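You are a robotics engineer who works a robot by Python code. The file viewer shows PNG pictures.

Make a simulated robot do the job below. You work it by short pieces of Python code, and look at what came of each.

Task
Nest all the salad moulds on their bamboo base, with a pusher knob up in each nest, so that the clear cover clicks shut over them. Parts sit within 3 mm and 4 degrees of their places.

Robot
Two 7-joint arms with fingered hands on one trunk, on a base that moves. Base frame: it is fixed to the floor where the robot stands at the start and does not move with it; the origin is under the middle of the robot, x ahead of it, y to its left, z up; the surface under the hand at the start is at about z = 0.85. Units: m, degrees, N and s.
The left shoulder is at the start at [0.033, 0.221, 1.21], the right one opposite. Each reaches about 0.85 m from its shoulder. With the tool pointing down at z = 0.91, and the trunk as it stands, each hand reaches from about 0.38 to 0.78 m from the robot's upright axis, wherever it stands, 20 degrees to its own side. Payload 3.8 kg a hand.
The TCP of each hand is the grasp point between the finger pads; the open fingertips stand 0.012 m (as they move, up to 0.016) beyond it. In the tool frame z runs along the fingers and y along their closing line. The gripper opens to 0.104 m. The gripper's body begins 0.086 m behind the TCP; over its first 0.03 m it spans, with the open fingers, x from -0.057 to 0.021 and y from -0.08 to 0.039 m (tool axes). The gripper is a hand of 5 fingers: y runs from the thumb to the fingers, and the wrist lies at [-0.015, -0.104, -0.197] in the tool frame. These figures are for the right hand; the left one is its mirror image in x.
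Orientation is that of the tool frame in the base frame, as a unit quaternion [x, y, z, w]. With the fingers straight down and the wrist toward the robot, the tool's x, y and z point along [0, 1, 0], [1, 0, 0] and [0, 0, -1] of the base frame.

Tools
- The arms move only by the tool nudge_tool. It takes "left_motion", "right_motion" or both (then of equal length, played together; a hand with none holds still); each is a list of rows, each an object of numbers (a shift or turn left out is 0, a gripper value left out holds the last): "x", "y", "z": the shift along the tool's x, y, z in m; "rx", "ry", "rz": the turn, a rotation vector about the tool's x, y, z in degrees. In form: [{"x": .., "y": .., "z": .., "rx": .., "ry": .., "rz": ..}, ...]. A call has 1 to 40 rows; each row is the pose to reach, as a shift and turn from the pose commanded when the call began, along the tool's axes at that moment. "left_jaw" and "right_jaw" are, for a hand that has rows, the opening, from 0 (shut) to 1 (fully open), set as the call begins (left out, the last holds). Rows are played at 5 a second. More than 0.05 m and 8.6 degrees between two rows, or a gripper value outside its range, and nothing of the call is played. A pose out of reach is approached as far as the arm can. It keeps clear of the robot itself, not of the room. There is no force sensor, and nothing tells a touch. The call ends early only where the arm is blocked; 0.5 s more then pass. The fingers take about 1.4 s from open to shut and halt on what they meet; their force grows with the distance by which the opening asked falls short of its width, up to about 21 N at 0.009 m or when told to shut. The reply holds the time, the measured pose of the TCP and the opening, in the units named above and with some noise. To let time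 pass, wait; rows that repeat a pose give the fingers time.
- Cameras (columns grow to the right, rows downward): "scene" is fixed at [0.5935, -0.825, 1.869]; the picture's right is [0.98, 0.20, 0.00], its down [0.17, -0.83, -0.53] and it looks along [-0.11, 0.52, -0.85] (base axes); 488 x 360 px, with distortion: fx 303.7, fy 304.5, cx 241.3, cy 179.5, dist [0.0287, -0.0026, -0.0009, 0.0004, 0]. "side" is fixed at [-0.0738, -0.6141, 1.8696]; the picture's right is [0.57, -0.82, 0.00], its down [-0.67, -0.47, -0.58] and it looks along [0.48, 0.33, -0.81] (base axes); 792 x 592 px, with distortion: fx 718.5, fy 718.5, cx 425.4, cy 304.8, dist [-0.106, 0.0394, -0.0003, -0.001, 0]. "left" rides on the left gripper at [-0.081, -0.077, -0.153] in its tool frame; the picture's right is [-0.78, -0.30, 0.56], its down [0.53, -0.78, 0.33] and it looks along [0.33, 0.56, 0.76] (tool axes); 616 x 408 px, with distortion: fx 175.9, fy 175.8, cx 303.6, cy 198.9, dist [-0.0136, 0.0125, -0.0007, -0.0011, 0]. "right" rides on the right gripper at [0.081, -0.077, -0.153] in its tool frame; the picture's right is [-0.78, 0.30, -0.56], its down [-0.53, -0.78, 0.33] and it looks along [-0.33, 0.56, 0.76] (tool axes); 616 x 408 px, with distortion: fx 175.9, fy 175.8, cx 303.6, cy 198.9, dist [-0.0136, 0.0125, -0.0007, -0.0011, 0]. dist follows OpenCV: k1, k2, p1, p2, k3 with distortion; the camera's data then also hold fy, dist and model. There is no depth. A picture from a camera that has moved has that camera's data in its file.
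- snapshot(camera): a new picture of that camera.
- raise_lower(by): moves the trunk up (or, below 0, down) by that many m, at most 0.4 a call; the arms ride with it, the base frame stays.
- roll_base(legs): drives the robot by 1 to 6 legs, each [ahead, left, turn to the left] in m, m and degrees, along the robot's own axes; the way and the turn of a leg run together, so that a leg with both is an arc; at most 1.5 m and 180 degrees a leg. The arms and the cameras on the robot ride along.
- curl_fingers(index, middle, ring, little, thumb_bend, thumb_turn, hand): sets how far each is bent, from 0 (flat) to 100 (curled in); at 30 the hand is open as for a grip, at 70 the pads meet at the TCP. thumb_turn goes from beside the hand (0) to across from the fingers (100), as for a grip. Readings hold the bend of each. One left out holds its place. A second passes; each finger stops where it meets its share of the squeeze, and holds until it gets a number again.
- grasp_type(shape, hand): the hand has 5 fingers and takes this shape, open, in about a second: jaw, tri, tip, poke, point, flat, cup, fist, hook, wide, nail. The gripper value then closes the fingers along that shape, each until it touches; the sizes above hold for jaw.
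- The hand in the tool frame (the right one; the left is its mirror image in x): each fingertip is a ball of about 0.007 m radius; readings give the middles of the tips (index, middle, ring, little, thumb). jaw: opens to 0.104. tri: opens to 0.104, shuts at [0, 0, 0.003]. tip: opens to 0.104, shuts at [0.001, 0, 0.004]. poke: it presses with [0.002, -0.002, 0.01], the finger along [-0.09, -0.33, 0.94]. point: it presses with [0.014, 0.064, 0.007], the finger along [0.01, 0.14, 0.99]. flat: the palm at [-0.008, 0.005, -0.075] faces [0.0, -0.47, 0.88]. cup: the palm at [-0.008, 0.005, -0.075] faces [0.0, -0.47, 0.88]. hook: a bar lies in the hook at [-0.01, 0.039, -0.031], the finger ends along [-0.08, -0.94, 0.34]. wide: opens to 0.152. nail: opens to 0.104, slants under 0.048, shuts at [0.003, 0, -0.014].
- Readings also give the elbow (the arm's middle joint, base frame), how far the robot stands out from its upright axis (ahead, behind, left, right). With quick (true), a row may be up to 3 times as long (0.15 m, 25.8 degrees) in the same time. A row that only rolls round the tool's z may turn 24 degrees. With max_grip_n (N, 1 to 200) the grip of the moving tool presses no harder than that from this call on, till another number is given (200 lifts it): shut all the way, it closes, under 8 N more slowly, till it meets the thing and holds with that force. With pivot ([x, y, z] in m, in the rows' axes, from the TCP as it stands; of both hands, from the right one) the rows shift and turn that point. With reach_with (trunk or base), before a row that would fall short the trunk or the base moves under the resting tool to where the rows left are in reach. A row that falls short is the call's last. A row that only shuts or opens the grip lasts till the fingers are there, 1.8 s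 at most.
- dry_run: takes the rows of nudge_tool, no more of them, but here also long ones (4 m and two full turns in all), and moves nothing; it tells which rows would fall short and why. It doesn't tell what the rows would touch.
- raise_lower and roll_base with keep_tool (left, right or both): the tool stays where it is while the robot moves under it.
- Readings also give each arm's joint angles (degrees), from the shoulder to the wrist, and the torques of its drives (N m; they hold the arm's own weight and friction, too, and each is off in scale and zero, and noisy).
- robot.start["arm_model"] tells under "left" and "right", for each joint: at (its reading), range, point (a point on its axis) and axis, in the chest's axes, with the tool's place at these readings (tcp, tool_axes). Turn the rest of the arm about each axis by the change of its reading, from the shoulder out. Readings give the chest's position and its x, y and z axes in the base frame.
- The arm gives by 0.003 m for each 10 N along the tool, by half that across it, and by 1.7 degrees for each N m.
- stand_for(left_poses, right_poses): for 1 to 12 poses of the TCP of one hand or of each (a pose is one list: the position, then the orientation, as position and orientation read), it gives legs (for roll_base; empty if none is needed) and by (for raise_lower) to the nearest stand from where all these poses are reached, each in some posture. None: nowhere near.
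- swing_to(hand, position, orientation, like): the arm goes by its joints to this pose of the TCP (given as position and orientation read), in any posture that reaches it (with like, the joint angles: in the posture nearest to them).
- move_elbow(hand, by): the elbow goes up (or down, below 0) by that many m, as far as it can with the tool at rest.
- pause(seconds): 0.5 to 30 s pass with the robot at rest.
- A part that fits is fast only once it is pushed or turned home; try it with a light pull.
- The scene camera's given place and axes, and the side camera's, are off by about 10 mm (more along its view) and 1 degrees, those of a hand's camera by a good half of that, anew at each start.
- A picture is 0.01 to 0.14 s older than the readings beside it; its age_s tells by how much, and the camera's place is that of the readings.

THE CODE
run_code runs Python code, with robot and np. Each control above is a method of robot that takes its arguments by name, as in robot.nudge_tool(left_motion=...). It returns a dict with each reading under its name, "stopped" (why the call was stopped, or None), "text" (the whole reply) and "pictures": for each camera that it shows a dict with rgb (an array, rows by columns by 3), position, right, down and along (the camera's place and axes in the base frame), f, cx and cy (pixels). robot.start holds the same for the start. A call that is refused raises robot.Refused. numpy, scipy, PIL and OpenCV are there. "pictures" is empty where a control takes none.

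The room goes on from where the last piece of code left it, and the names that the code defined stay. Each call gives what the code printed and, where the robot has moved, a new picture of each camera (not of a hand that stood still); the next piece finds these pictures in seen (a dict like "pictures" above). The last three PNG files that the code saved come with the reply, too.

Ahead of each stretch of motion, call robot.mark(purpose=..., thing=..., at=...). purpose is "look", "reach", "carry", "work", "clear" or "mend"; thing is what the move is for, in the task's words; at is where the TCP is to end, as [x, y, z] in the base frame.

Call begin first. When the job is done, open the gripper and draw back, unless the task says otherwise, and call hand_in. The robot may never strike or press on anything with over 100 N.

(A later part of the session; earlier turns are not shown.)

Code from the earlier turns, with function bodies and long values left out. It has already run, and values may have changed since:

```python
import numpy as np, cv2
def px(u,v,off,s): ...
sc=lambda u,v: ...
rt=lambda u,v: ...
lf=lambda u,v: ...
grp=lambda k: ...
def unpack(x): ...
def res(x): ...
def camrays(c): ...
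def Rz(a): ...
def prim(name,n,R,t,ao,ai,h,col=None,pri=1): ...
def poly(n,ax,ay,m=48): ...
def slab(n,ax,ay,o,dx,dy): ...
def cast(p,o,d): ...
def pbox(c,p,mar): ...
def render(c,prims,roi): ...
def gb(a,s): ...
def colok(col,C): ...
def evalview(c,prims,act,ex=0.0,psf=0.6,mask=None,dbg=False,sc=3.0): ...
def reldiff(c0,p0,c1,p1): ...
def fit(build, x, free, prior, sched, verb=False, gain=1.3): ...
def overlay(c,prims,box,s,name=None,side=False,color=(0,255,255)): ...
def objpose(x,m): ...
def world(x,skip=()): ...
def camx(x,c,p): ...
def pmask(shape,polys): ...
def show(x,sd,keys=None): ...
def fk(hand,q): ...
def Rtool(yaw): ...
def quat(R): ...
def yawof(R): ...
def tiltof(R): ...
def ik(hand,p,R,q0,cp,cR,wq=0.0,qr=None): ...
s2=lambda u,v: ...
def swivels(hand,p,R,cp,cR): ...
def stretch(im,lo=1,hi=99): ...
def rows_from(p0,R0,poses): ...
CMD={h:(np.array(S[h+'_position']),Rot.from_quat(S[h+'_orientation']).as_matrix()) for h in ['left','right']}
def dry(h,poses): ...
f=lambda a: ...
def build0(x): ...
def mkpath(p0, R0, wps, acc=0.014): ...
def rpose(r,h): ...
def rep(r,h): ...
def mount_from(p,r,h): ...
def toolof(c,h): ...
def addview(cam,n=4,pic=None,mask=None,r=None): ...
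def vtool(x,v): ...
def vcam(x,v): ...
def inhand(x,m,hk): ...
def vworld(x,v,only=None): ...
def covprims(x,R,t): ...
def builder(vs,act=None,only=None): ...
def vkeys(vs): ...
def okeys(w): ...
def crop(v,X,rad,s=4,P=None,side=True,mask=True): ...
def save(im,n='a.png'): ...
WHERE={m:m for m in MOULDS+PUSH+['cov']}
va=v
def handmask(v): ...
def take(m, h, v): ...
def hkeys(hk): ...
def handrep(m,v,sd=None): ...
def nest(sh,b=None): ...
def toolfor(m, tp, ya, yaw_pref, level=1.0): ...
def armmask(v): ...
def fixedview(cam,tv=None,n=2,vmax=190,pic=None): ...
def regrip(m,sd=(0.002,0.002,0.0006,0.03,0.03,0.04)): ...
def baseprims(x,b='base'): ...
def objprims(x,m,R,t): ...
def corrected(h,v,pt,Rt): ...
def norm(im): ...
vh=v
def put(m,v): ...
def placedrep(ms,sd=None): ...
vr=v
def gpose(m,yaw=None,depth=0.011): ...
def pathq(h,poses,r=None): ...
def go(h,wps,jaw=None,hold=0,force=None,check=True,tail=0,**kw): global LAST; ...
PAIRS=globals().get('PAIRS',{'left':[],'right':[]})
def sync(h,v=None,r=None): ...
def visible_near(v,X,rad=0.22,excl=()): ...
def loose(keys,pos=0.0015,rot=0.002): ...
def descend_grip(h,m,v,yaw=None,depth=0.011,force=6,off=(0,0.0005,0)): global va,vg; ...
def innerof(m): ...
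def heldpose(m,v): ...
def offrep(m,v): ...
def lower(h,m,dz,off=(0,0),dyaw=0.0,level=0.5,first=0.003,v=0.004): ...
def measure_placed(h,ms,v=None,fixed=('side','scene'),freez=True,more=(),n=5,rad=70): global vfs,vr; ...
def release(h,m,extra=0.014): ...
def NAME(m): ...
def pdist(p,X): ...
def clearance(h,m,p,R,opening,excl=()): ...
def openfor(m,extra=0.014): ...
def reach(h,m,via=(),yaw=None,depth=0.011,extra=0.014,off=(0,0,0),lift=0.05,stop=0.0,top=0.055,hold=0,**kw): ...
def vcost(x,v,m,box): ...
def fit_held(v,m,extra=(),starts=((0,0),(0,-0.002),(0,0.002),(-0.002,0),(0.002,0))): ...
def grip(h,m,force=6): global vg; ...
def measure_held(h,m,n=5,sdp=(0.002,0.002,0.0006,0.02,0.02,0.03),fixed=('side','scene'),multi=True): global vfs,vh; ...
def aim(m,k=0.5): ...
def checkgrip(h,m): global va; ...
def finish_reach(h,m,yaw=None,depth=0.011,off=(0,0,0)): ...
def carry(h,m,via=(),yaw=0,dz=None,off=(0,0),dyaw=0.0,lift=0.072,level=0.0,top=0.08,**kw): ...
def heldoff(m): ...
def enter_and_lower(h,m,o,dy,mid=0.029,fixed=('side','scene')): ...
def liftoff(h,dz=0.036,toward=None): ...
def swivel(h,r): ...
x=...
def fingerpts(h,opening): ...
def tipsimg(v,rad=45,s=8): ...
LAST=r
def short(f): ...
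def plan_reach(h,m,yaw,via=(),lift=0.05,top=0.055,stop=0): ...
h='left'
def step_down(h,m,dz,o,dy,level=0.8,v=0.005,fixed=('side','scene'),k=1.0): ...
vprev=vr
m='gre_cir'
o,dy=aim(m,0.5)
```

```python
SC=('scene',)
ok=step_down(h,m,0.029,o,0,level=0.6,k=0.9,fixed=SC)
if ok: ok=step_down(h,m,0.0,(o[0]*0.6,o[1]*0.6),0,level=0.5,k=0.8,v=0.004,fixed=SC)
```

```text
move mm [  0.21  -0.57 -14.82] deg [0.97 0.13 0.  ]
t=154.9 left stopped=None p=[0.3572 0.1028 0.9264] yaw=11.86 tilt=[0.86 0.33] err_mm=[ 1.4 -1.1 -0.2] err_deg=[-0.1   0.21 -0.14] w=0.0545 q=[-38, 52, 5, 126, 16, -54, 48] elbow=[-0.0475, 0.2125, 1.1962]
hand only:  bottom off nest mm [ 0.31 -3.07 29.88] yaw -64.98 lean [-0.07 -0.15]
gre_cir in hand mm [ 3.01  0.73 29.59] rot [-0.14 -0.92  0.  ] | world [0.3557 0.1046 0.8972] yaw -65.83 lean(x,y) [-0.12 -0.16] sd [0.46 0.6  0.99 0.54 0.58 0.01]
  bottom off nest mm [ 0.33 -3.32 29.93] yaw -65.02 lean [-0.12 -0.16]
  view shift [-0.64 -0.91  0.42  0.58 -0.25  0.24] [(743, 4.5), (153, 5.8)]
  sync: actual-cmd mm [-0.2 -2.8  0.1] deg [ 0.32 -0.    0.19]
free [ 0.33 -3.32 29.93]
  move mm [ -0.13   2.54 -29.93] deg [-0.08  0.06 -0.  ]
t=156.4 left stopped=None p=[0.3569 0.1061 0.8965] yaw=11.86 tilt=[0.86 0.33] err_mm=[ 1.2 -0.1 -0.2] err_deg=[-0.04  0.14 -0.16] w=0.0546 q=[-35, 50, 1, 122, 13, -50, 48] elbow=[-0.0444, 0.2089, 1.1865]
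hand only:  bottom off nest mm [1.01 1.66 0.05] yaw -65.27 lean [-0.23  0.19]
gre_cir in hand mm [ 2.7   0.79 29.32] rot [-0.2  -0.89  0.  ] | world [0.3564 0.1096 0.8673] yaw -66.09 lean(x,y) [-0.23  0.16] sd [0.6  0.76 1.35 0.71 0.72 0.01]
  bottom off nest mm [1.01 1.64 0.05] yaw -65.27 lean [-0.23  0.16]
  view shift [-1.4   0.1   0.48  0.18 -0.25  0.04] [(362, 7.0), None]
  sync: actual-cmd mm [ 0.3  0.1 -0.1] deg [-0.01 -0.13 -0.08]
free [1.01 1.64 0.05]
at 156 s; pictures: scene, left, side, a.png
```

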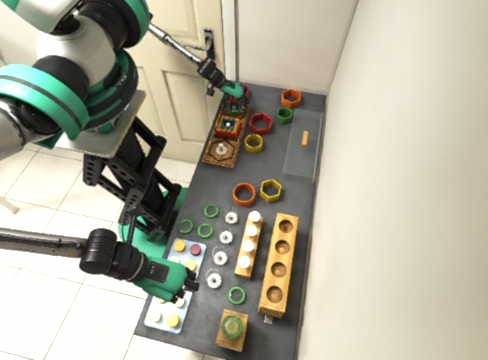

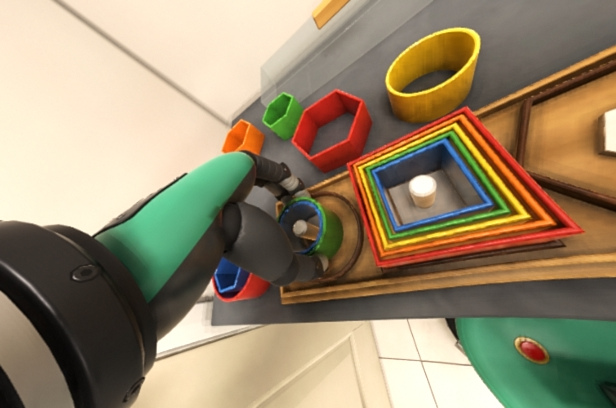

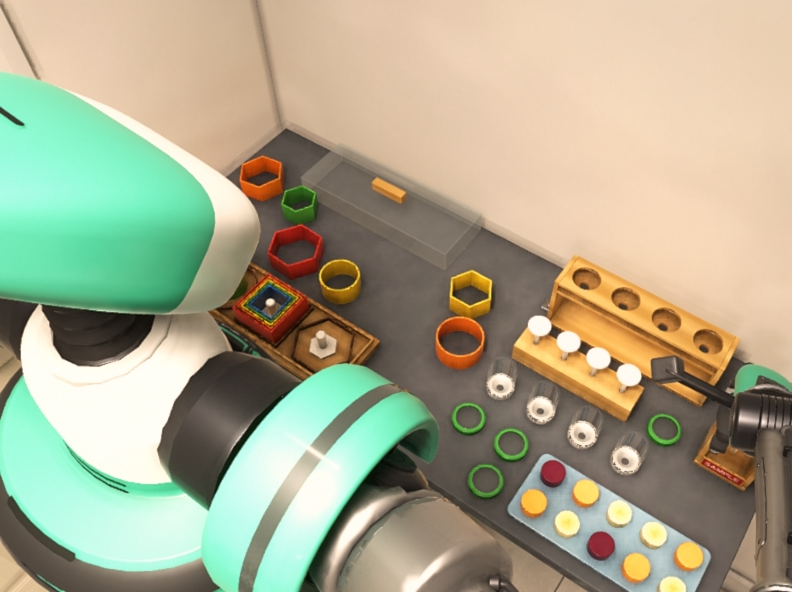

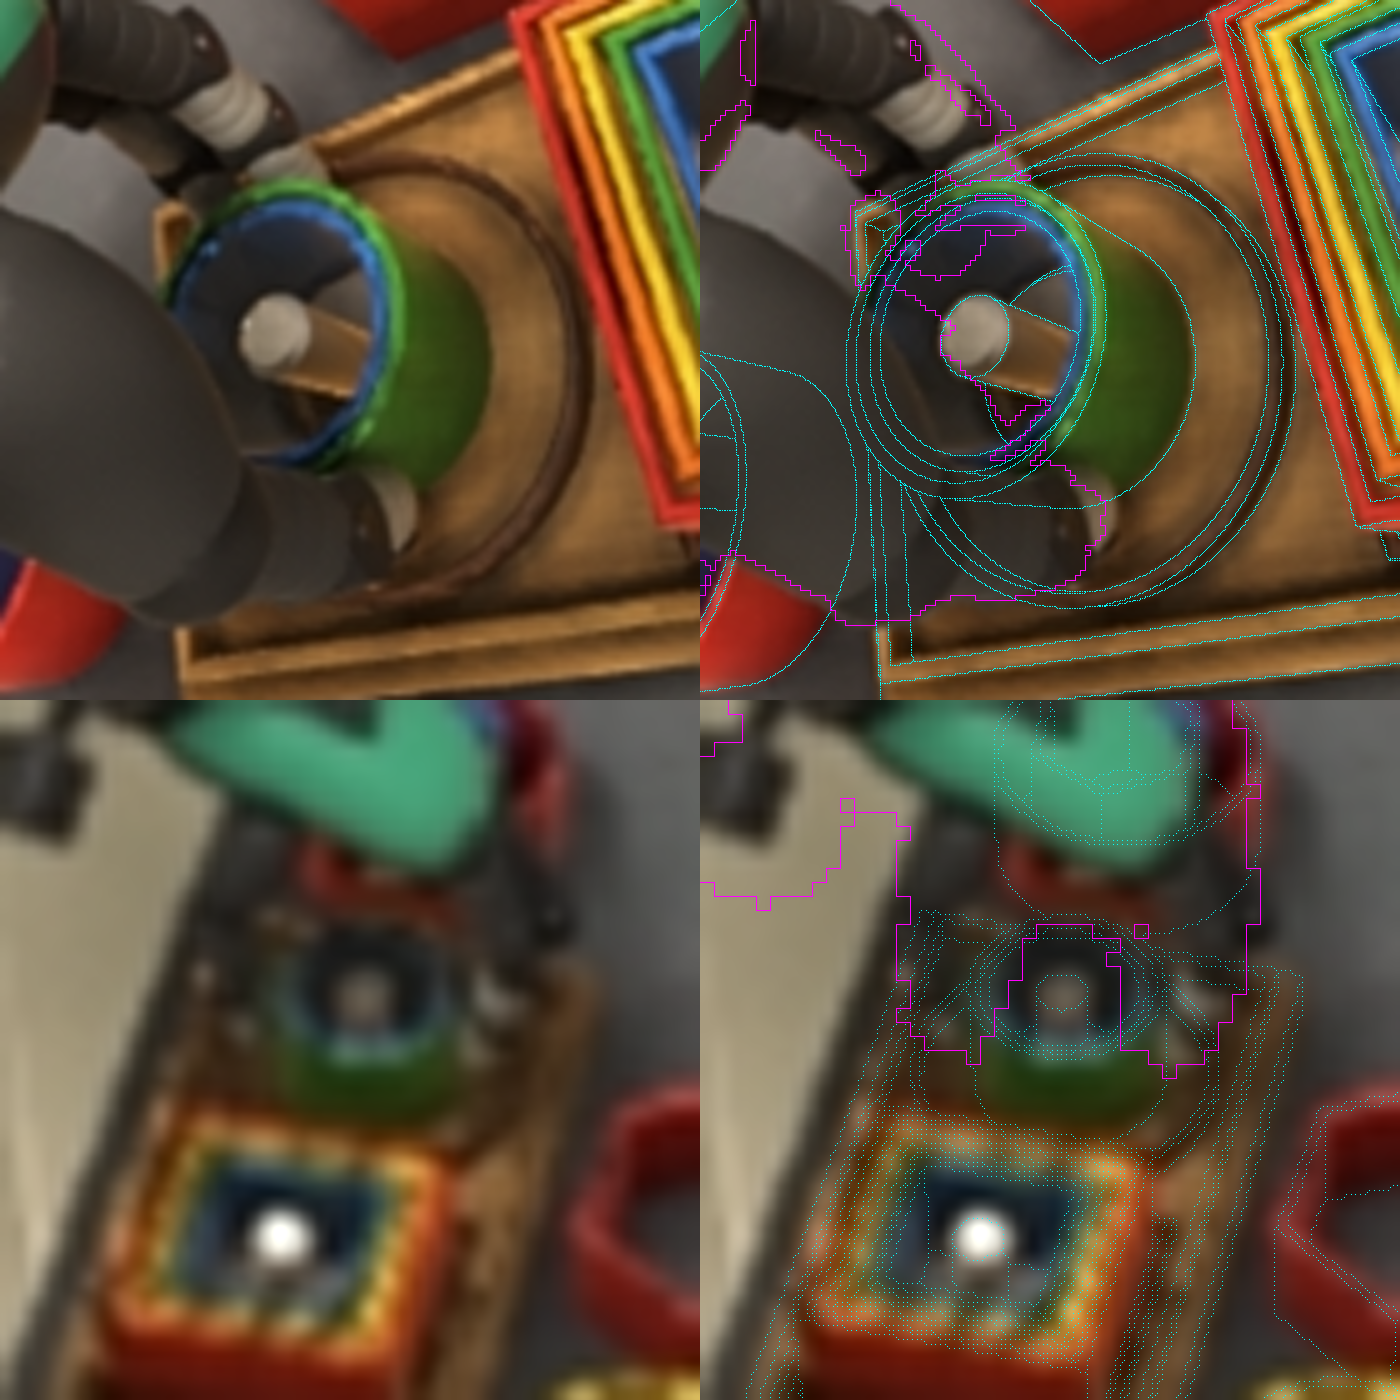

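```python
print(short(sync))
lower(h,m,0.0002,off=(0.0003,0.0004),dyaw=0,level=0.0,v=0.002)
measure_held(h,m,sdp=(0.0007,0.0007,0.001,0.01,0.01,0.01),multi=False,n=5,fixed=SC)
```

```text
<MAKE_CELL PP> <MAKE_CELL c0> 
 v <POP_JUMP_IF_NONE to L1> vtool + NULL x v <CALL 2> <JUMP_FORWARD to L3> rpose + NULL r <COPY 1> <TO_BOOL > <POP_JUMP_IF_TRUE to L2> LAST h <CALL 2> ->obs 
 PAIRS h <B_SUBSCR > append + NULL|self CMD h <B_SUBSCR > obs <LIST 2> <CALL 1> PAIRS h <B_SUBSCR > -14 None <B_SLICE > ->PP CMD h <B_SUBSCR > 0 <B_SUBSCR > ->c0 
 PP c0 <TUPLE 2> <code object res at 0x55a25c6478a0, file "<string>", line 6> <MAKE_FUNCTION > <SET_FUNCTION_ATTRIBUTE closure> ->res 
 least_squares + NULL res np zeros + NULL|self 6 <CALL 1> 0.001 ('x_scale',) <CALL_KW 3> x ->g Rot from_rotvec + NULL|self g 3 None <B_SLICE > <CALL 1> as_matrix + NULL|self <CALL 0> ->G 
 PAIRS h <B_SUBSCR > <GET_ITER > <FOR_ITER to L5> ->q, G q 0 <B_SUBSCR > 0 <B_SUBSCR > c0 <B_OP -> <B_OP @> c0 <B_OP +> g None 3 <B_SLICE > <B_OP +> G, q 0 <B_SUBSCR > 1 <B_SUBSCR > <B_OP @> <TUPLE 2> q 0 -> <JUMP_BACKWARD to L4> <END_FOR > 
 PAIRS h <B_SUBSCR > -1 <B_SUBSCR > 0 <B_SUBSCR > CMD h -> 
 print + NULL '  sync: actual-cmd mm' np round + NULL|self obs 0 <B_SUBSCR > CMD h <B_SUBSCR > 0 <B_SUBSCR > <B_OP -> 1000 <B_OP *> 1 <CALL 2> 'deg' np round + NULL|self np degrees + NULL|self Rot from_matrix + NULL|self obs 1 <B_SUBSCR > CMD h <B_SUBSCR > 1 <B_SUBSCR > T <B_OP @> <CALL 1> as_rotvec + NULL|self <CALL 0> <CALL 1> 2 <CALL 2> <CALL 4> <RETURN_CONST None>
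  move mm [-0.71 -1.24  0.15] deg [-0.  0. -0.]
t=156.9 left stopped=None p=[0.3553 0.1052 0.8966] yaw=11.86 tilt=[0.86 0.33] err_mm=[ 0.1  0.2 -0.2] err_deg=[-0.09  0.14 -0.17] w=0.0546 q=[-35, 50, 1, 122, 12, -50, 48] elbow=[-0.0407, 0.2057, 1.1865]
hand only:  bottom off nest mm [0.36 0.34 0.3 ] yaw -65.26 lean [-0.15  0.21]
gre_cir in hand mm [ 2.69  0.93 29.22] rot [-0.09 -0.91  0.  ] | world [0.3557 0.1083 0.8676] yaw -66.08 lean(x,y) [-0.14  0.2 ] sd [0.43 0.5  0.8  0.48 0.48 0.01]
  bottom off nest mm [0.35 0.34 0.32] yaw -65.27 lean [-0.14  0.2 ]
  view shift [-1.17 -0.57 -0.08  0.08 -0.21  0.07] [(458, 6.6), None]
  sync: actual-cmd mm [ 0.1  0.1 -0. ] deg [-0.02 -0.12 -0.06]
at 157 s; pictures: scene, side, a.png
```

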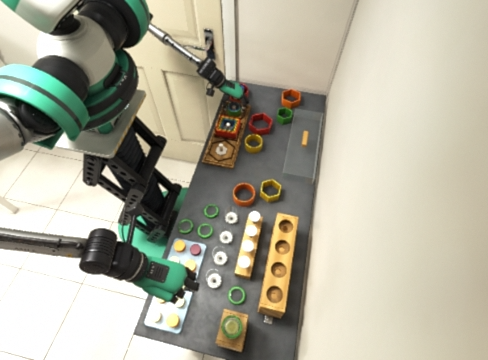

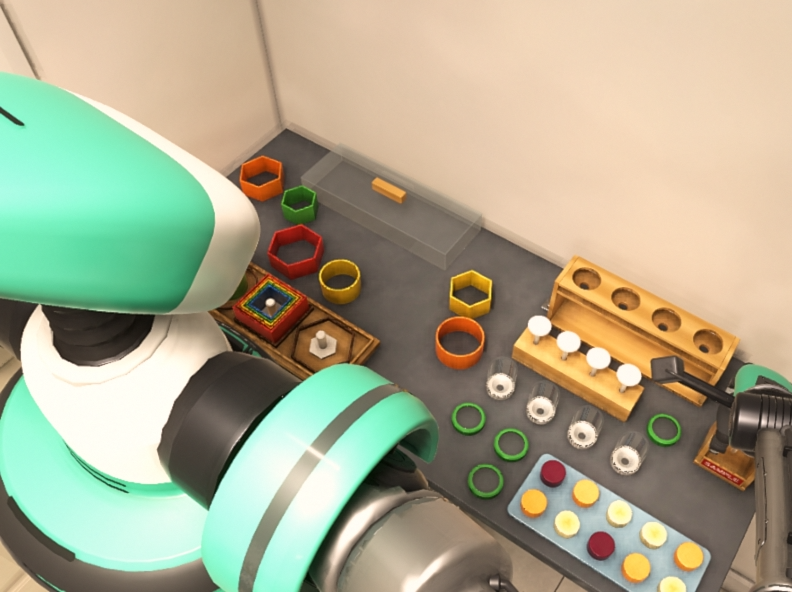

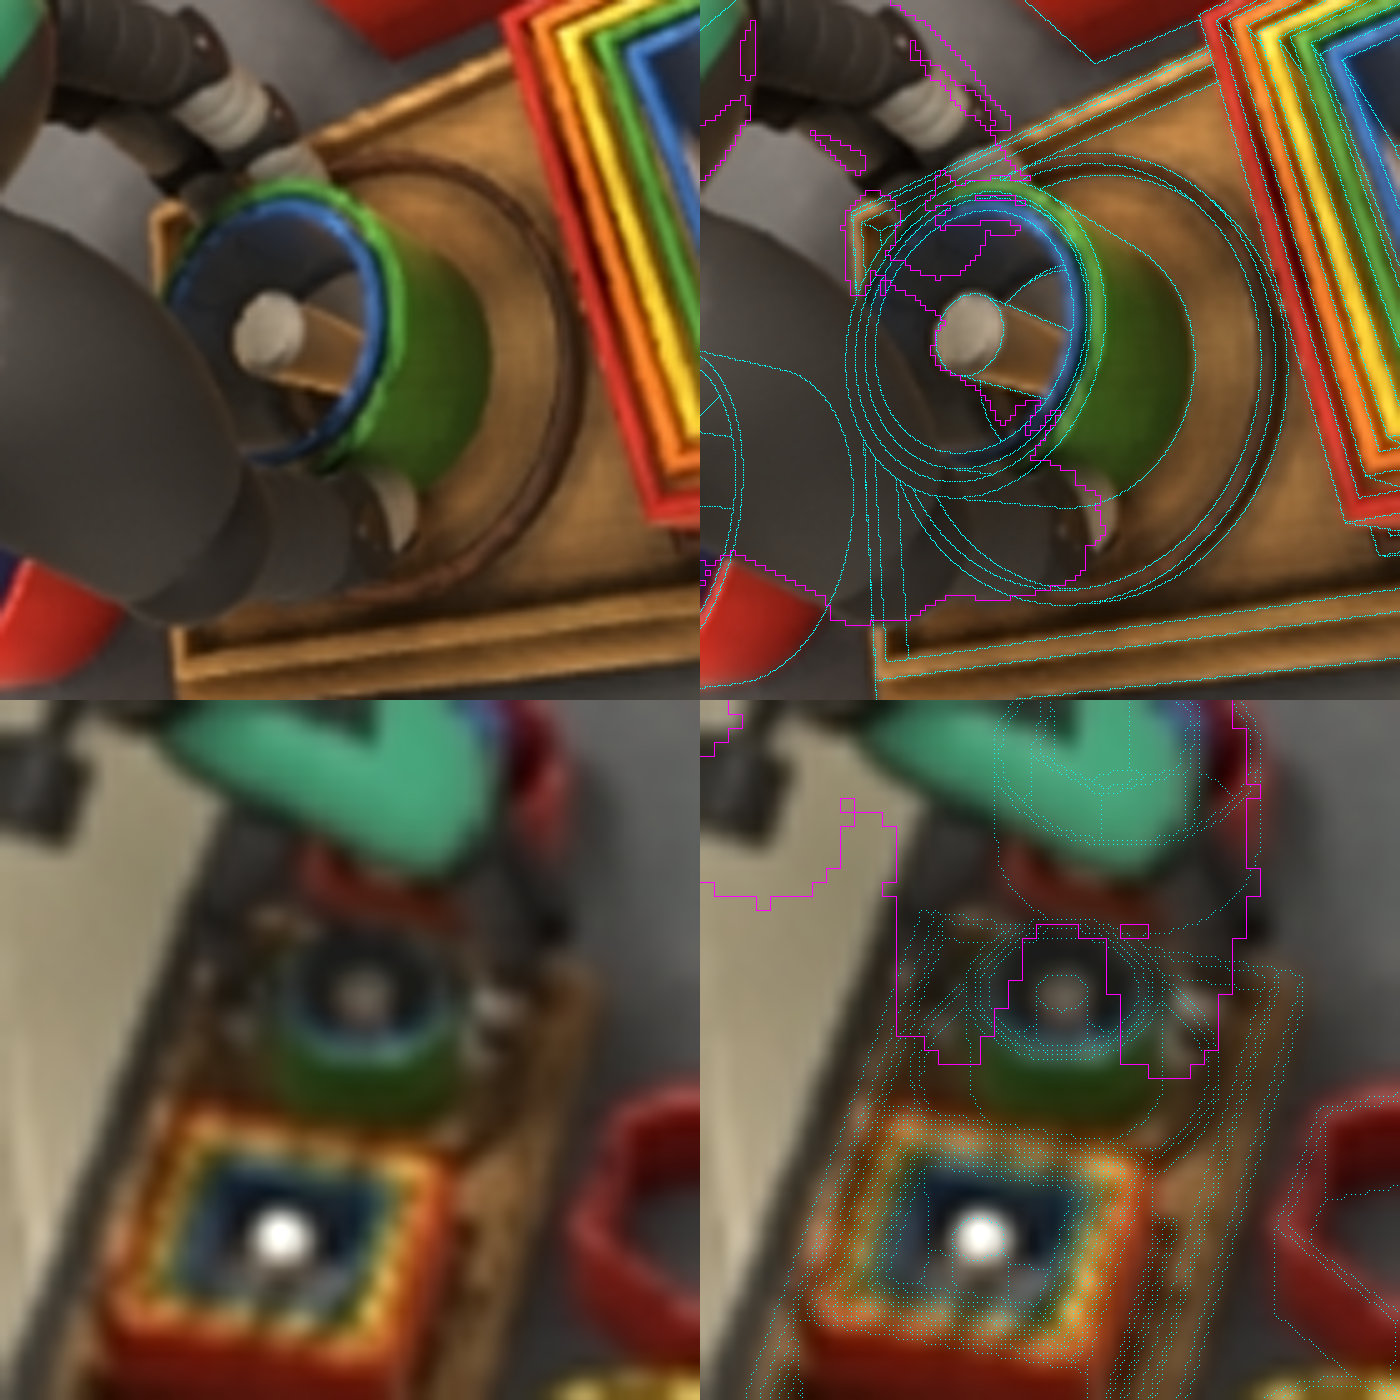

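```python
release(h,m)
measure_placed(h,[m,'blu_cir','pu_cir'],fixed=SC,freez=0.0005)
sync(h,vr); vprev=vr
PP=PAIRS['left']
E=np.array([(o_[0]-c[0])*1000 for c,o_ in PP]); C=np.array([c[0] for c,o_ in PP])*1000
for i in range(len(PP)):
    print(i,np.round(C[i],1),np.round(C[i]-C[i-1],1),np.round(E[i],1))
```

```text
t=158.4 left stopped=None p=[0.3558 0.1059 0.8949] yaw=11.86 tilt=[0.86 0.33] err_mm=[ 0.5  1.  -1.9] err_deg=[-0.1   0.15 -0.16] w=0.0751 q=[-35, 50, 1, 122, 12, -50, 48] elbow=[-0.0407, 0.2057, 1.1865]
  gre_cir off mm (0.12, 0.73) z 1.22 yaw 0.00 sd [0.28 0.24 0.48]
  blu_cir off mm (0.62, 1.00) z 1.18 yaw 0.00 sd [0.28 0.26 0.48]
  pu_cir off mm (-0.27, 0.65) z 1.19 yaw 0.00 sd [0.29 0.42 0.49]
   [[(626, 6.0), (512, 3.6), (24, 1.9)], [(13, 3.5), (72, 5.7), None]]
  sync: actual-cmd mm [-0.1  0.1 -0.5] deg [-0.04 -0.12 -0.03]
0 [527.7  60.6 960.2] [172.4 -44.3  63.4] [ 1.  -0.1 -2.1]
1 [ 349.1 -102.5  909.9] [-178.6 -163.1  -50.3] [-1.1  1.3  0.6]
2 [ 351.3 -105.4  896.6] [  2.2  -2.8 -13.3] [-0.2  0.2  0.8]
3 [ 350.2 -104.4  896.1] [-1.1  1.  -0.5] [-0.7  0.2  0.7]
4 [ 350.2 -104.4  896.1] [0. 0. 0.] [-0.7  0.5 -0.1]
5 [485.3 251.1 883.5] [135.1 355.5 -12.6] [ 3.2 -0.1 -0.6]
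6 [349.5   0.6 944.3] [-135.8 -250.5   60.8] [-1.3  0.3  0.5]
7 [352.1   0.8 927.5] [  2.6   0.2 -16.8] [-0.7 -0.4 -0.3]
8 [351.3   1.2 900.2] [ -0.8   0.4 -27.3] [-0.6  1.  -0.4]
9 [351.1   0.  899.7] [-0.2 -1.2 -0.6] [-1.1  0.7 -0. ]
10 [351.1   0.  899.7] [0. 0. 0.] [-1.1  0.9  0.1]
11 [ 356.  -243.1  881. ] [   4.9 -243.1  -18.7] [-2.3 -0.   2.3]
12 [350.3   3.5 944.4] [ -5.7 246.6  63.4] [-1.1  1.2  0.3]
13 [351.7   3.3 928.4] [  1.4  -0.2 -15.9] [-0.3  0.1  0.7]
14 [351.    4.2 909.1] [ -0.7   0.8 -19.4] [-0.1  0.7  0.4]
15 [351.2   3.9 899.4] [ 0.2 -0.3 -9.6] [-0.6  0.8  0.4]
16 [351.2   3.9 899.4] [0. 0. 0.] [-0.4  0.7  0.1]
17 [ 368.6 -242.6  880.6] [  17.4 -246.5  -18.8] [-1.   0.3  1.4]
18 [354.2 107.7 911.1] [-14.4 350.3  30.5] [0.4 0.2 0.2]
19 [353.6 108.  899.9] [ -0.6   0.4 -11.2] [ 0.1  0.7 -0. ]
20 [355.5 105.9 900.1] [ 1.9 -2.1  0.1] [0.2 0.7 0.3]
21 [355.5 105.9 900.1] [0. 0. 0.] [ 0.2  0.6 -0.1]
22 [566.1 -47.  881.1] [ 210.6 -152.9  -19. ] [ 2.  -2.4 -1.4]
23 [356.  104.1 941.3] [-210.1  151.1   60.2] [-0.5  0.1 -1. ]
24 [356.2 103.6 926.5] [  0.2  -0.5 -14.8] [-0.5 -2.7  0.2]
25 [356.  106.1 896.6] [ -0.1   2.6 -29.9] [0.1 0.2 0. ]
26 [355.3 104.9 896.7] [-0.7 -1.2  0.1] [0.1 0.1 0.1]
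27 [355.3 104.9 896.7] [0. 0. 0.] [-0.1  0.1 -0.5]
at 158 s; pictures: scene, left, side, b.png
```

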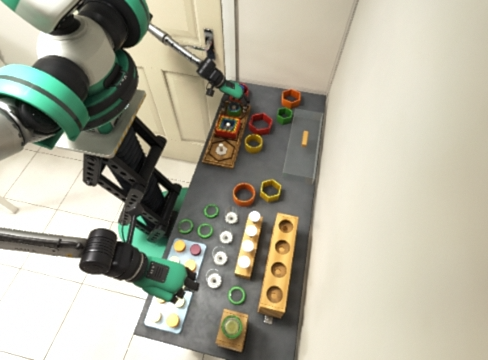

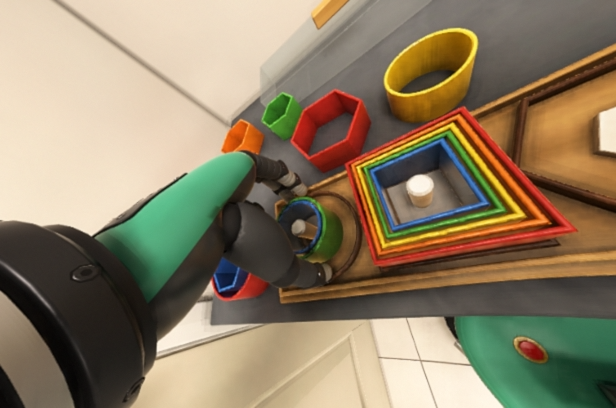

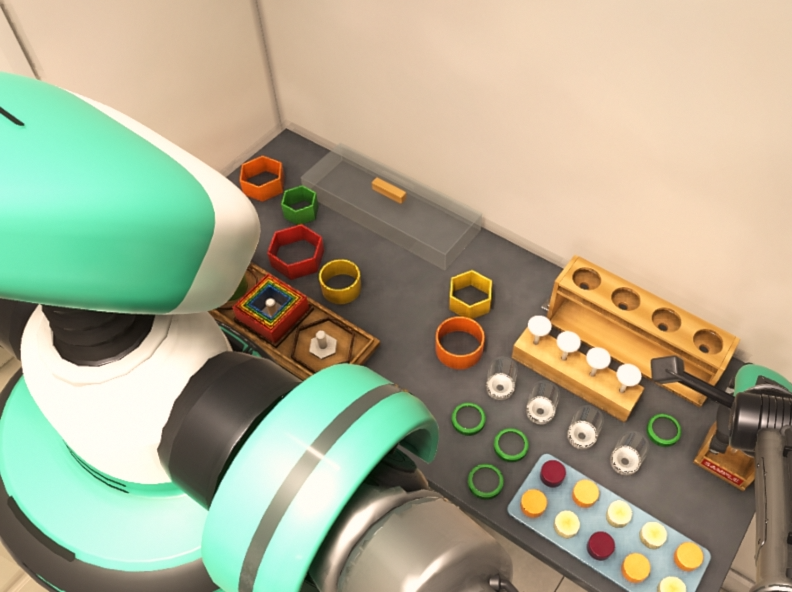

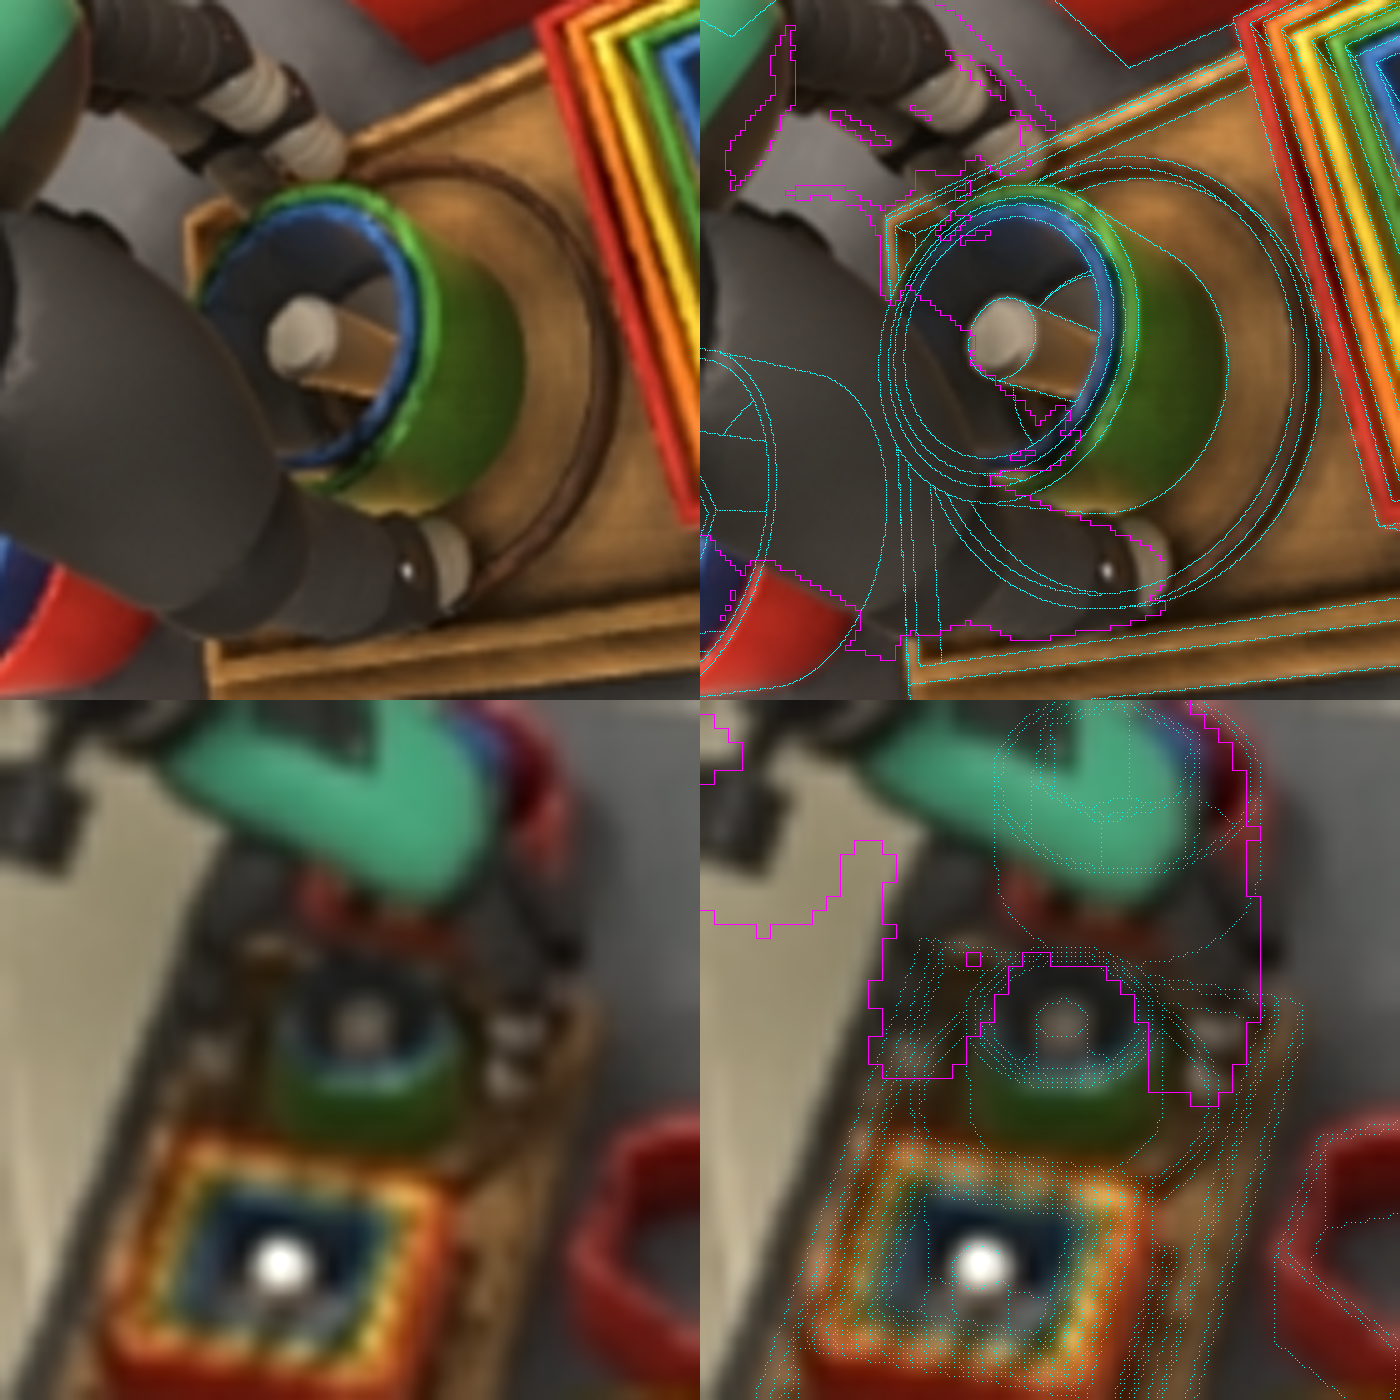

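```python
def step_down(h,m,dz,o,dy,level=0.0,v=0.005,fixed=('side','scene'),pers=0.5,meas=True):
    z0=x[WHERE[m]+'2']
    p,_=vtool(x,vh); res=p-CMD[h][0]
    near=[q[1][0]-q[0][0] for q in PAIRS[h] if np.linalg.norm(q[0][0][:2]-CMD[h][0][:2])<0.03]
    mean=np.median(near,0) if len(near)>=3 else np.zeros(3)
    e=(1-pers)*(res-mean)
    print('  residual',np.round(res*1000,2),'usual',np.round(mean*1000,2))
    lower(h,m,dz,off=(o[0]+e[0],o[1]+e[1]),dyaw=dy,level=level,v=v)
    measure_held(h,m,sdp=(0.001,0.001,0.002,0.015,0.015,0.01),multi=False,n=4,fixed=fixed)
    d=heldoff(m)
    ok=abs(x[WHERE[m]+'2']-z0)<0.0018 and d[2]<dz+0.003
    print('free' if ok else 'DID NOT GO FREELY',np.round(np.array(d)*1000,2))
    return ok
m='yel_cir'
for yaw in (-40,-30,-15,0,15,30,45):
    P=plan_reach(h,m,yaw,lift=0.045,top=0.06); Q=pathq(h,P)
    print(yaw,clearance(h,m,*gpose(m,yaw),openfor(m,0.016)),len(P),np.round(Q[-1],2),Q[:,3].max().round(),Q[:,9].max().round(3))
```

```text
-40 [(14.5, 'base'), (16.9, 'lip'), (21.8, 'red_sq')] 14 [ 14.71  45.51 -37.99  95.93  53.15 -44.69 -13.43   0.     0.12   0.18   1.15] 128.0 0.233
-30 [(10.7, 'base'), (12.3, 'lip'), (16.1, 'red_sq')] 12 [ 11.49  44.06 -35.91  98.96  40.77 -45.65   2.52   0.     0.11   0.17   1.14] 128.0 0.227
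-15 [(7.6, 'base'), (8.1, 'lip'), (10.5, 'red_sq')] 11 [  7.33  39.8  -32.67 102.19  23.51 -51.01  22.96   0.     0.09   0.16   1.13] 128.0 0.219
0 [(6.7, 'lip'), (6.9, 'base'), (9.7, 'red_sq')] 11 [  5.14  34.49 -31.03 103.68   9.34 -58.83  39.56   0.     0.09   0.13   1.11] 128.0 0.216
15 [(7.8, 'base'), (8.4, 'lip'), (19.5, 'red_sq')] 11 [  4.82  28.82 -30.69 103.31  -1.85 -67.76  53.37   0.     0.09   0.11   1.1 ] 128.0 0.213
30 [(11.2, 'base'), (12.9, 'lip'), (20.9, 'rib_hex')] 11 [  5.91  23.05 -30.83 101.13 -10.49 -76.98  65.33   0.     0.09   0.08   1.08] 128.0 0.213
45 [(16.4, 'red_hex'), (17.8, 'base'), (20.7, 'lip')] 11 [  7.79  16.95 -30.31  97.26 -17.33 -85.78  75.78   0.     0.1    0.05   1.08] 128.0 0.213
at 158 s; pictures: none, as the robot has not moved
```

```python
r=reach(h,m,[],yaw=30,extra=0.016,off=(0,-0.0005,0),lift=0.045,top=0.06)
print(swivel(h,LAST))
to=checkgrip(h,m)
if abs(to[0])<0.004 and abs(to[1]-0.001)<0.0045:
    grip(h,m,6)
```

```text
clearance [(10.9, 'base'), (12.6, 'lip'), (20.5, 'rib_hex')]
t=161.1 left stopped=None p=[ 0.4762 -0.0478  0.8813] yaw=29.84 tilt=[-0.03  0.41] err_mm=[ 2.9 -1.6 -0.4] err_deg=[-0.03  0.41 -0.16] w=0.0867 q=[5, 22, -30, 101, -11, -77, 64] elbow=[0.0905, 0.0753, 1.0807]
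(27.9, 0.219)
  sync: actual-cmd mm [ 0.8 -2.2  0.2] deg [ 0.03  0.16 -0.11]
  view shift [-0.22 -0.75  0.18  0.14 -0.19 -0.02] obj shift [0.12 0.11] (1513, 4.4)
  in tool mm [ 2.5  1.3 31.4]
t=162.8 left stopped=None p=[ 0.475  -0.0475  0.8817] yaw=29.74 tilt=[-0.08  0.31] err_mm=[ 1.7 -1.   0.1] err_deg=[-0.09  0.3  -0.23] w=0.0639 q=[5, 22, -30, 101, -11, -77, 64] elbow=[0.0905, 0.0753, 1.0807]
   [[-0.0087, 0.0381, 0.0041], [0.0086, 0.0363, 0.004], [0.0247, -0.0058, -0.0607], [0.0366, -0.0079, -0.0656], [0.0009, -0.0428, 0.0031]]
  starts: cost [1, 0, 908, 3, 1167, 5, 4, 0, 1125] pick 7 spread mm [0.2 0.3]
yel_cir in hand mm [ 1.71  0.73 31.25] rot [ 0.02 -0.23 -0.  ] | world [ 0.4739 -0.0459  0.8501] yaw 0.03 lean(x,y) [-0.13  0.13]
at 163 s; pictures: scene, left, side, a.png
```

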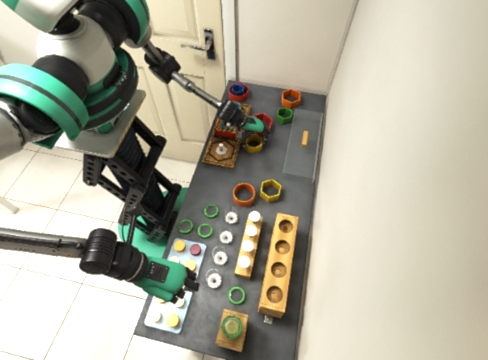

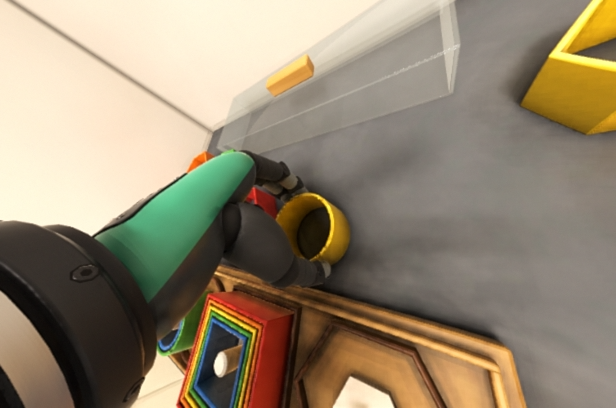

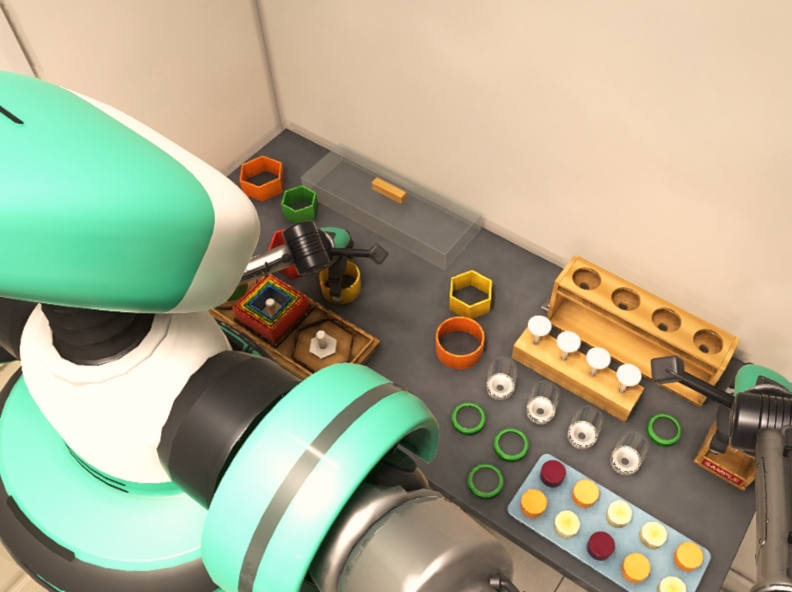

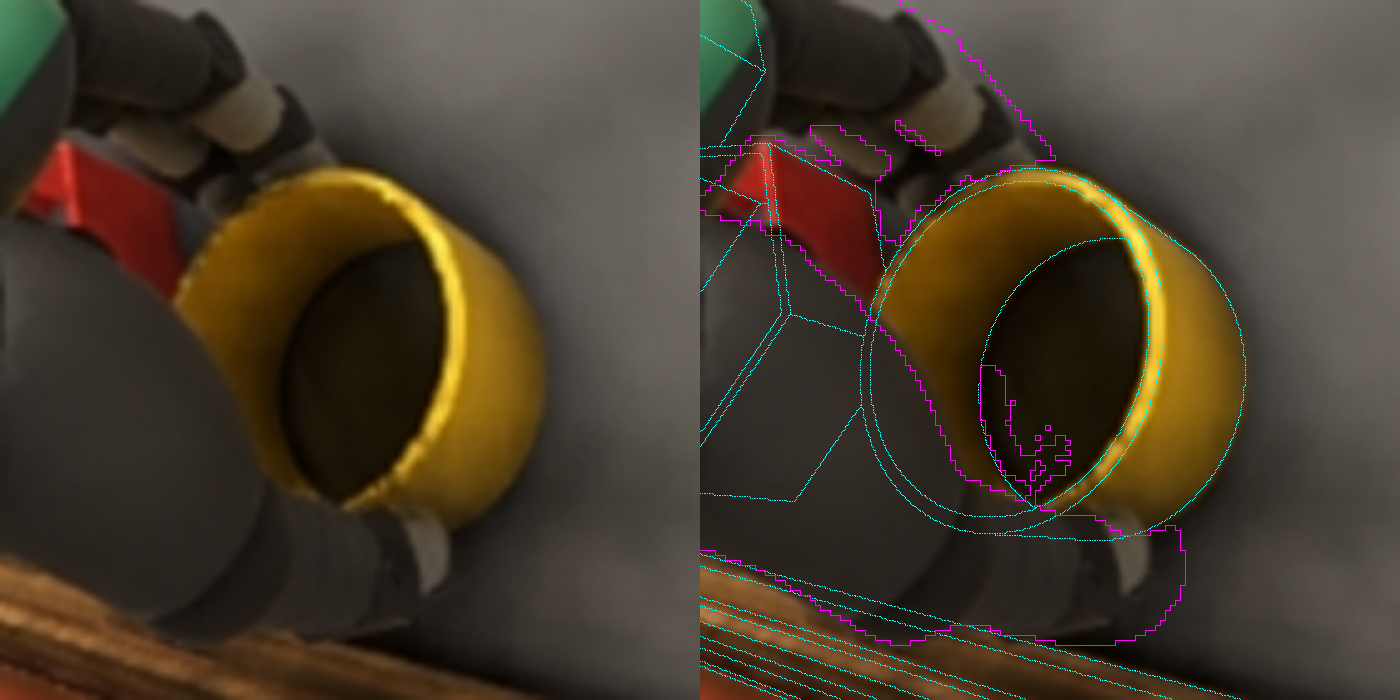

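```python
vcov2=va
o,dy=aim(m,0.5); print(o)
r=carry(h,m,[],yaw=12,off=o,dyaw=dy,lift=0.078,top=0.07)
print(swivel(h,LAST))
measure_held(h,m,fixed=SC)
```

```text
(np.float64(5.755075584415459e-05), np.float64(0.00036725098549100776))
  to [0.3551 0.1065 0.9433] 12.0
t=165.7 left stopped=None p=[0.3561 0.1071 0.943 ] yaw=12.18 tilt=[-0.32 -0.03] err_mm=[ 1.   0.6 -0.3] err_deg=[-0.32 -0.03  0.18] w=0.0634 q=[-40, 50, 10, 129, 19, -55, 45] elbow=[-0.0574, 0.2095, 1.1976]
(68.2, 0.265)
  starts: cost [5, 2, 42, 2, 40, 46, 0, 12, 947] pick 6 spread mm [0.1 0. ]
hand only:  bottom off nest mm [-0.94  1.   45.07] yaw -16.78 lean [0.04 0.1 ]
yel_cir in hand mm [ 1.65 -0.24 31.34] rot [ 0.56  0.06 -0.  ] | world [0.3544 0.1089 0.9124] yaw -17.60 lean(x,y) [0.05 0.09] sd [0.14 0.21 0.31 0.2  0.22 0.01]
  bottom off nest mm [-0.92  0.99 45.06] yaw -16.78 lean [0.05 0.09]
  view shift [-1.91  0.53  0.8   0.38 -0.34  0.02] [(1442, 5.5), (374, 7.9)]
  sync: actual-cmd mm [-0.2  0.9  0.4] deg [ 0.04 -0.34  0.26]
at 166 s; pictures: scene, left, side, a.png
```

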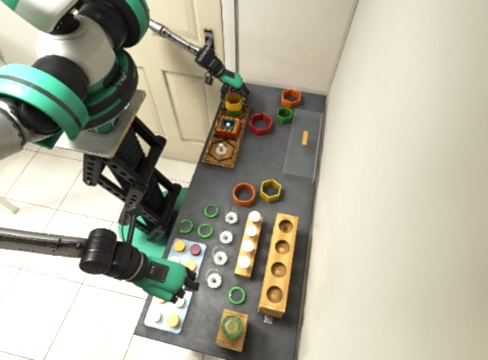

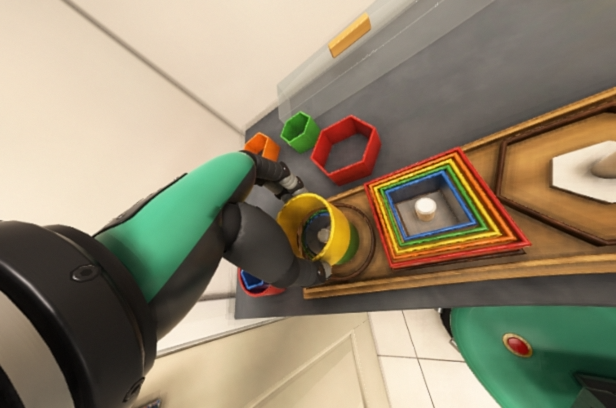

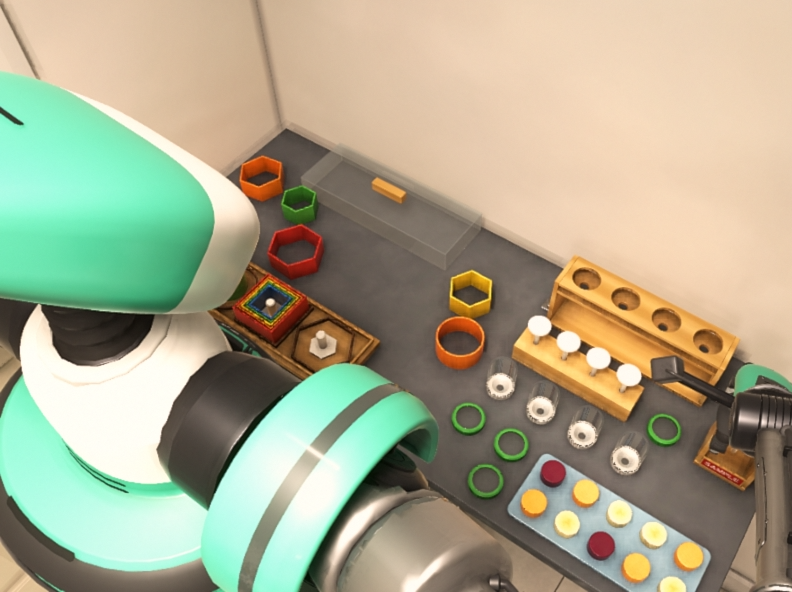

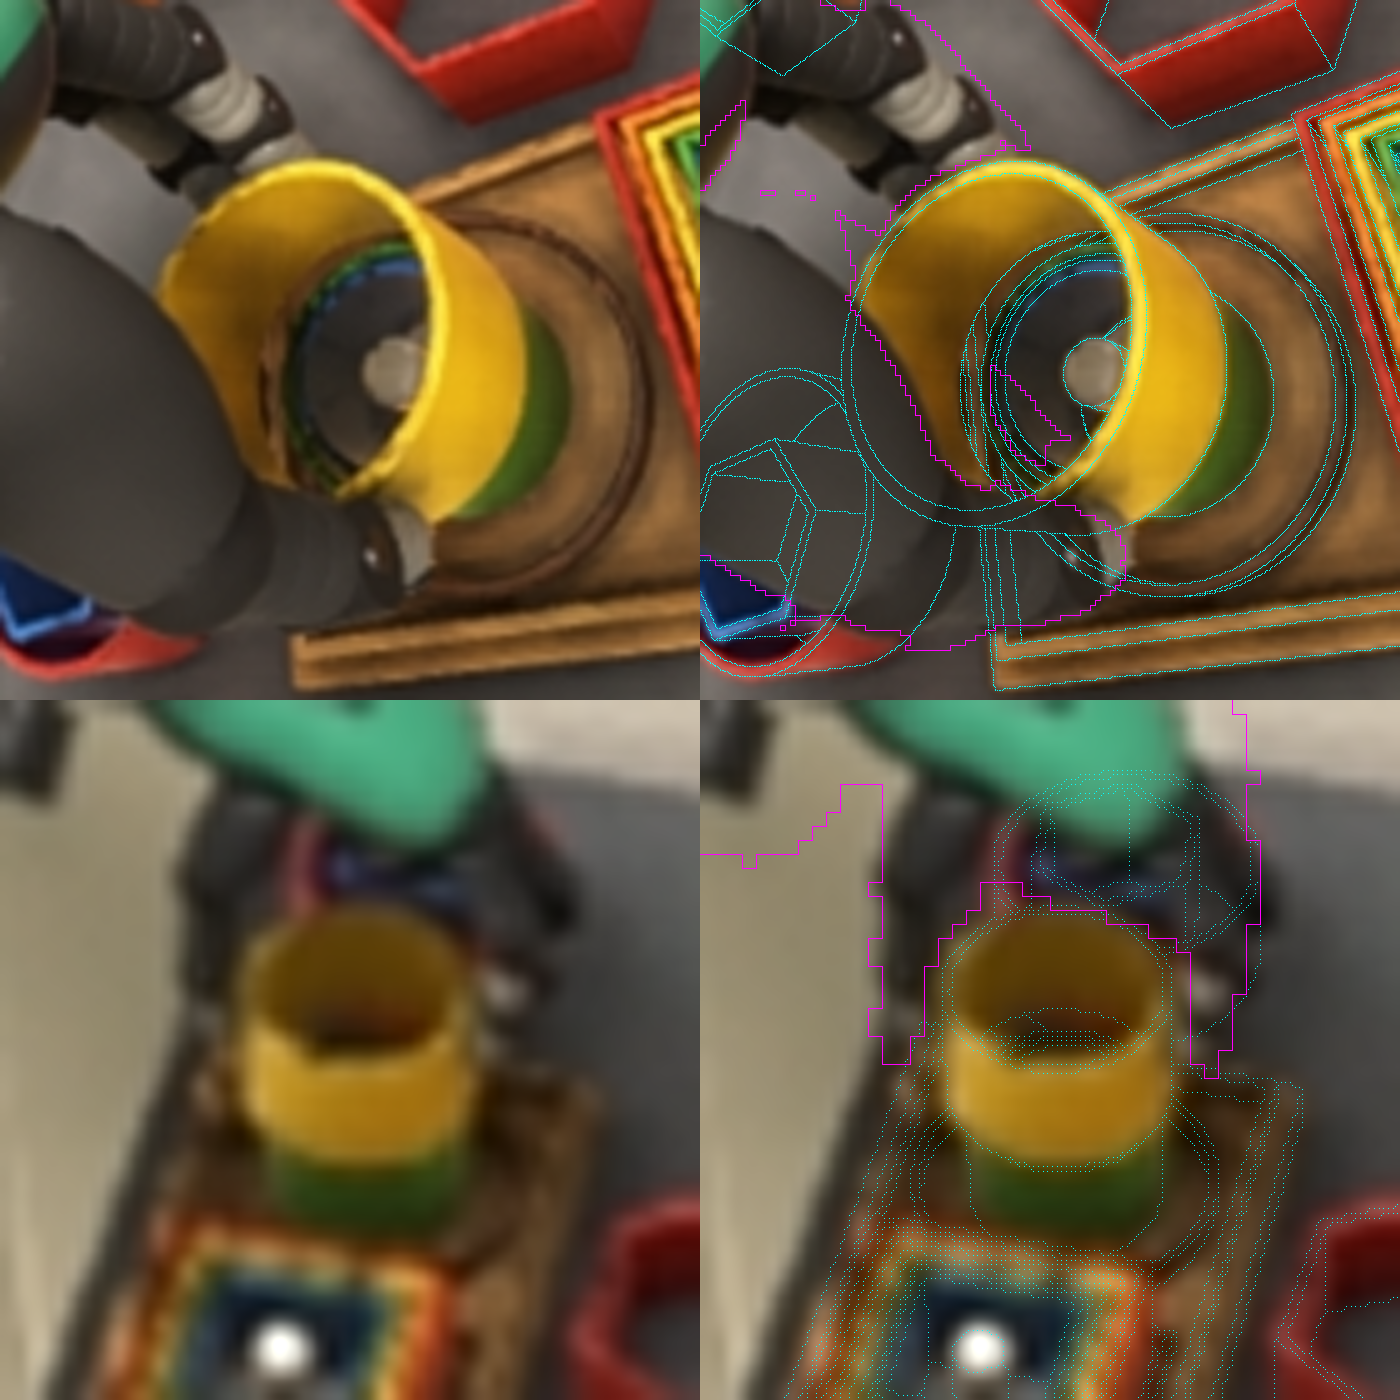

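```python
ok=step_down(h,m,0.029,o,0,fixed=SC)
if ok: ok=step_down(h,m,0.0,(o[0]*0.5,o[1]*0.5),0,v=0.004,fixed=SC)
```

```text
residual [-0.25  0.88  0.38] usual [-0.05  0.39  0.04]
  move mm [  0.88  -0.38 -16.06] deg [-0.  0. -0.]
t=166.8 left stopped=None p=[0.3586 0.1062 0.9276] yaw=12.18 tilt=[-0.32 -0.03] err_mm=[2.7 0.1 0.4] err_deg=[-0.34 -0.02  0.17] w=0.0634 q=[-38, 49, 7, 126, 17, -53, 45] elbow=[-0.0538, 0.2033, 1.1898]
hand only:  bottom off nest mm [ 0.68  0.11 28.93] yaw -16.76 lean [0.15 0.18]
yel_cir in hand mm [ 1.65 -0.35 31.31] rot [ 0.58  0.06 -0.  ] | world [0.356  0.108  0.8963] yaw -17.57 lean(x,y) [0.14 0.15] sd [0.17 0.24 0.37 0.21 0.26 0.01]
  bottom off nest mm [ 0.64  0.09 29.03] yaw -16.76 lean [0.14 0.15]
  view shift [-0.76  0.77 -1.    0.18 -0.35  0.09] [(1315, 5.3), (316, 6.9)]
  sync: actual-cmd mm [0.5 0.5 0.4] deg [-0.04 -0.26  0.28]
free [ 0.64  0.09 29.03]
  residual [0.51 0.46 0.36] usual [-0.12  0.44  0.02]
  move mm [ -0.3    0.1  -29.03] deg [-0. -0.  0.]
t=168.3 left stopped=None p=[0.3571 0.1075 0.8995] yaw=12.02 tilt=[-0.23 -0.11] err_mm=[1.4 1.4 1.3] err_deg=[-0.27 -0.08  0.01] w=0.0634 q=[-36, 47, 3, 122, 14, -50, 44] elbow=[-0.0517, 0.1977, 1.1811]
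hand only:  bottom off nest mm [ 0.09 -1.52  1.56] yaw -16.75 lean [0.32 0.  ]
yel_cir in hand mm [ 1.72 -0.07 31.14] rot [ 0.16  0.17 -0.  ] | world [0.3553 0.1062 0.8684] yaw -17.53 lean(x,y) [-0.04 -0.19] sd [0.32 0.47 0.58 0.35 0.43 0.01]
  bottom off nest mm [-0.02 -1.77  1.11] yaw -16.72 lean [-0.04 -0.19]
  view shift [-1.69 -0.72  1.09  0.4   0.01  0.09] [(1196, 6.8), (192, 7.5)]
  sync: actual-cmd mm [-0.1 -1.5  1.3] deg [ 0.05 -0.05  0.28]
free [-0.02 -1.77  1.11]
at 168 s; pictures: scene, left, side, a.png
```

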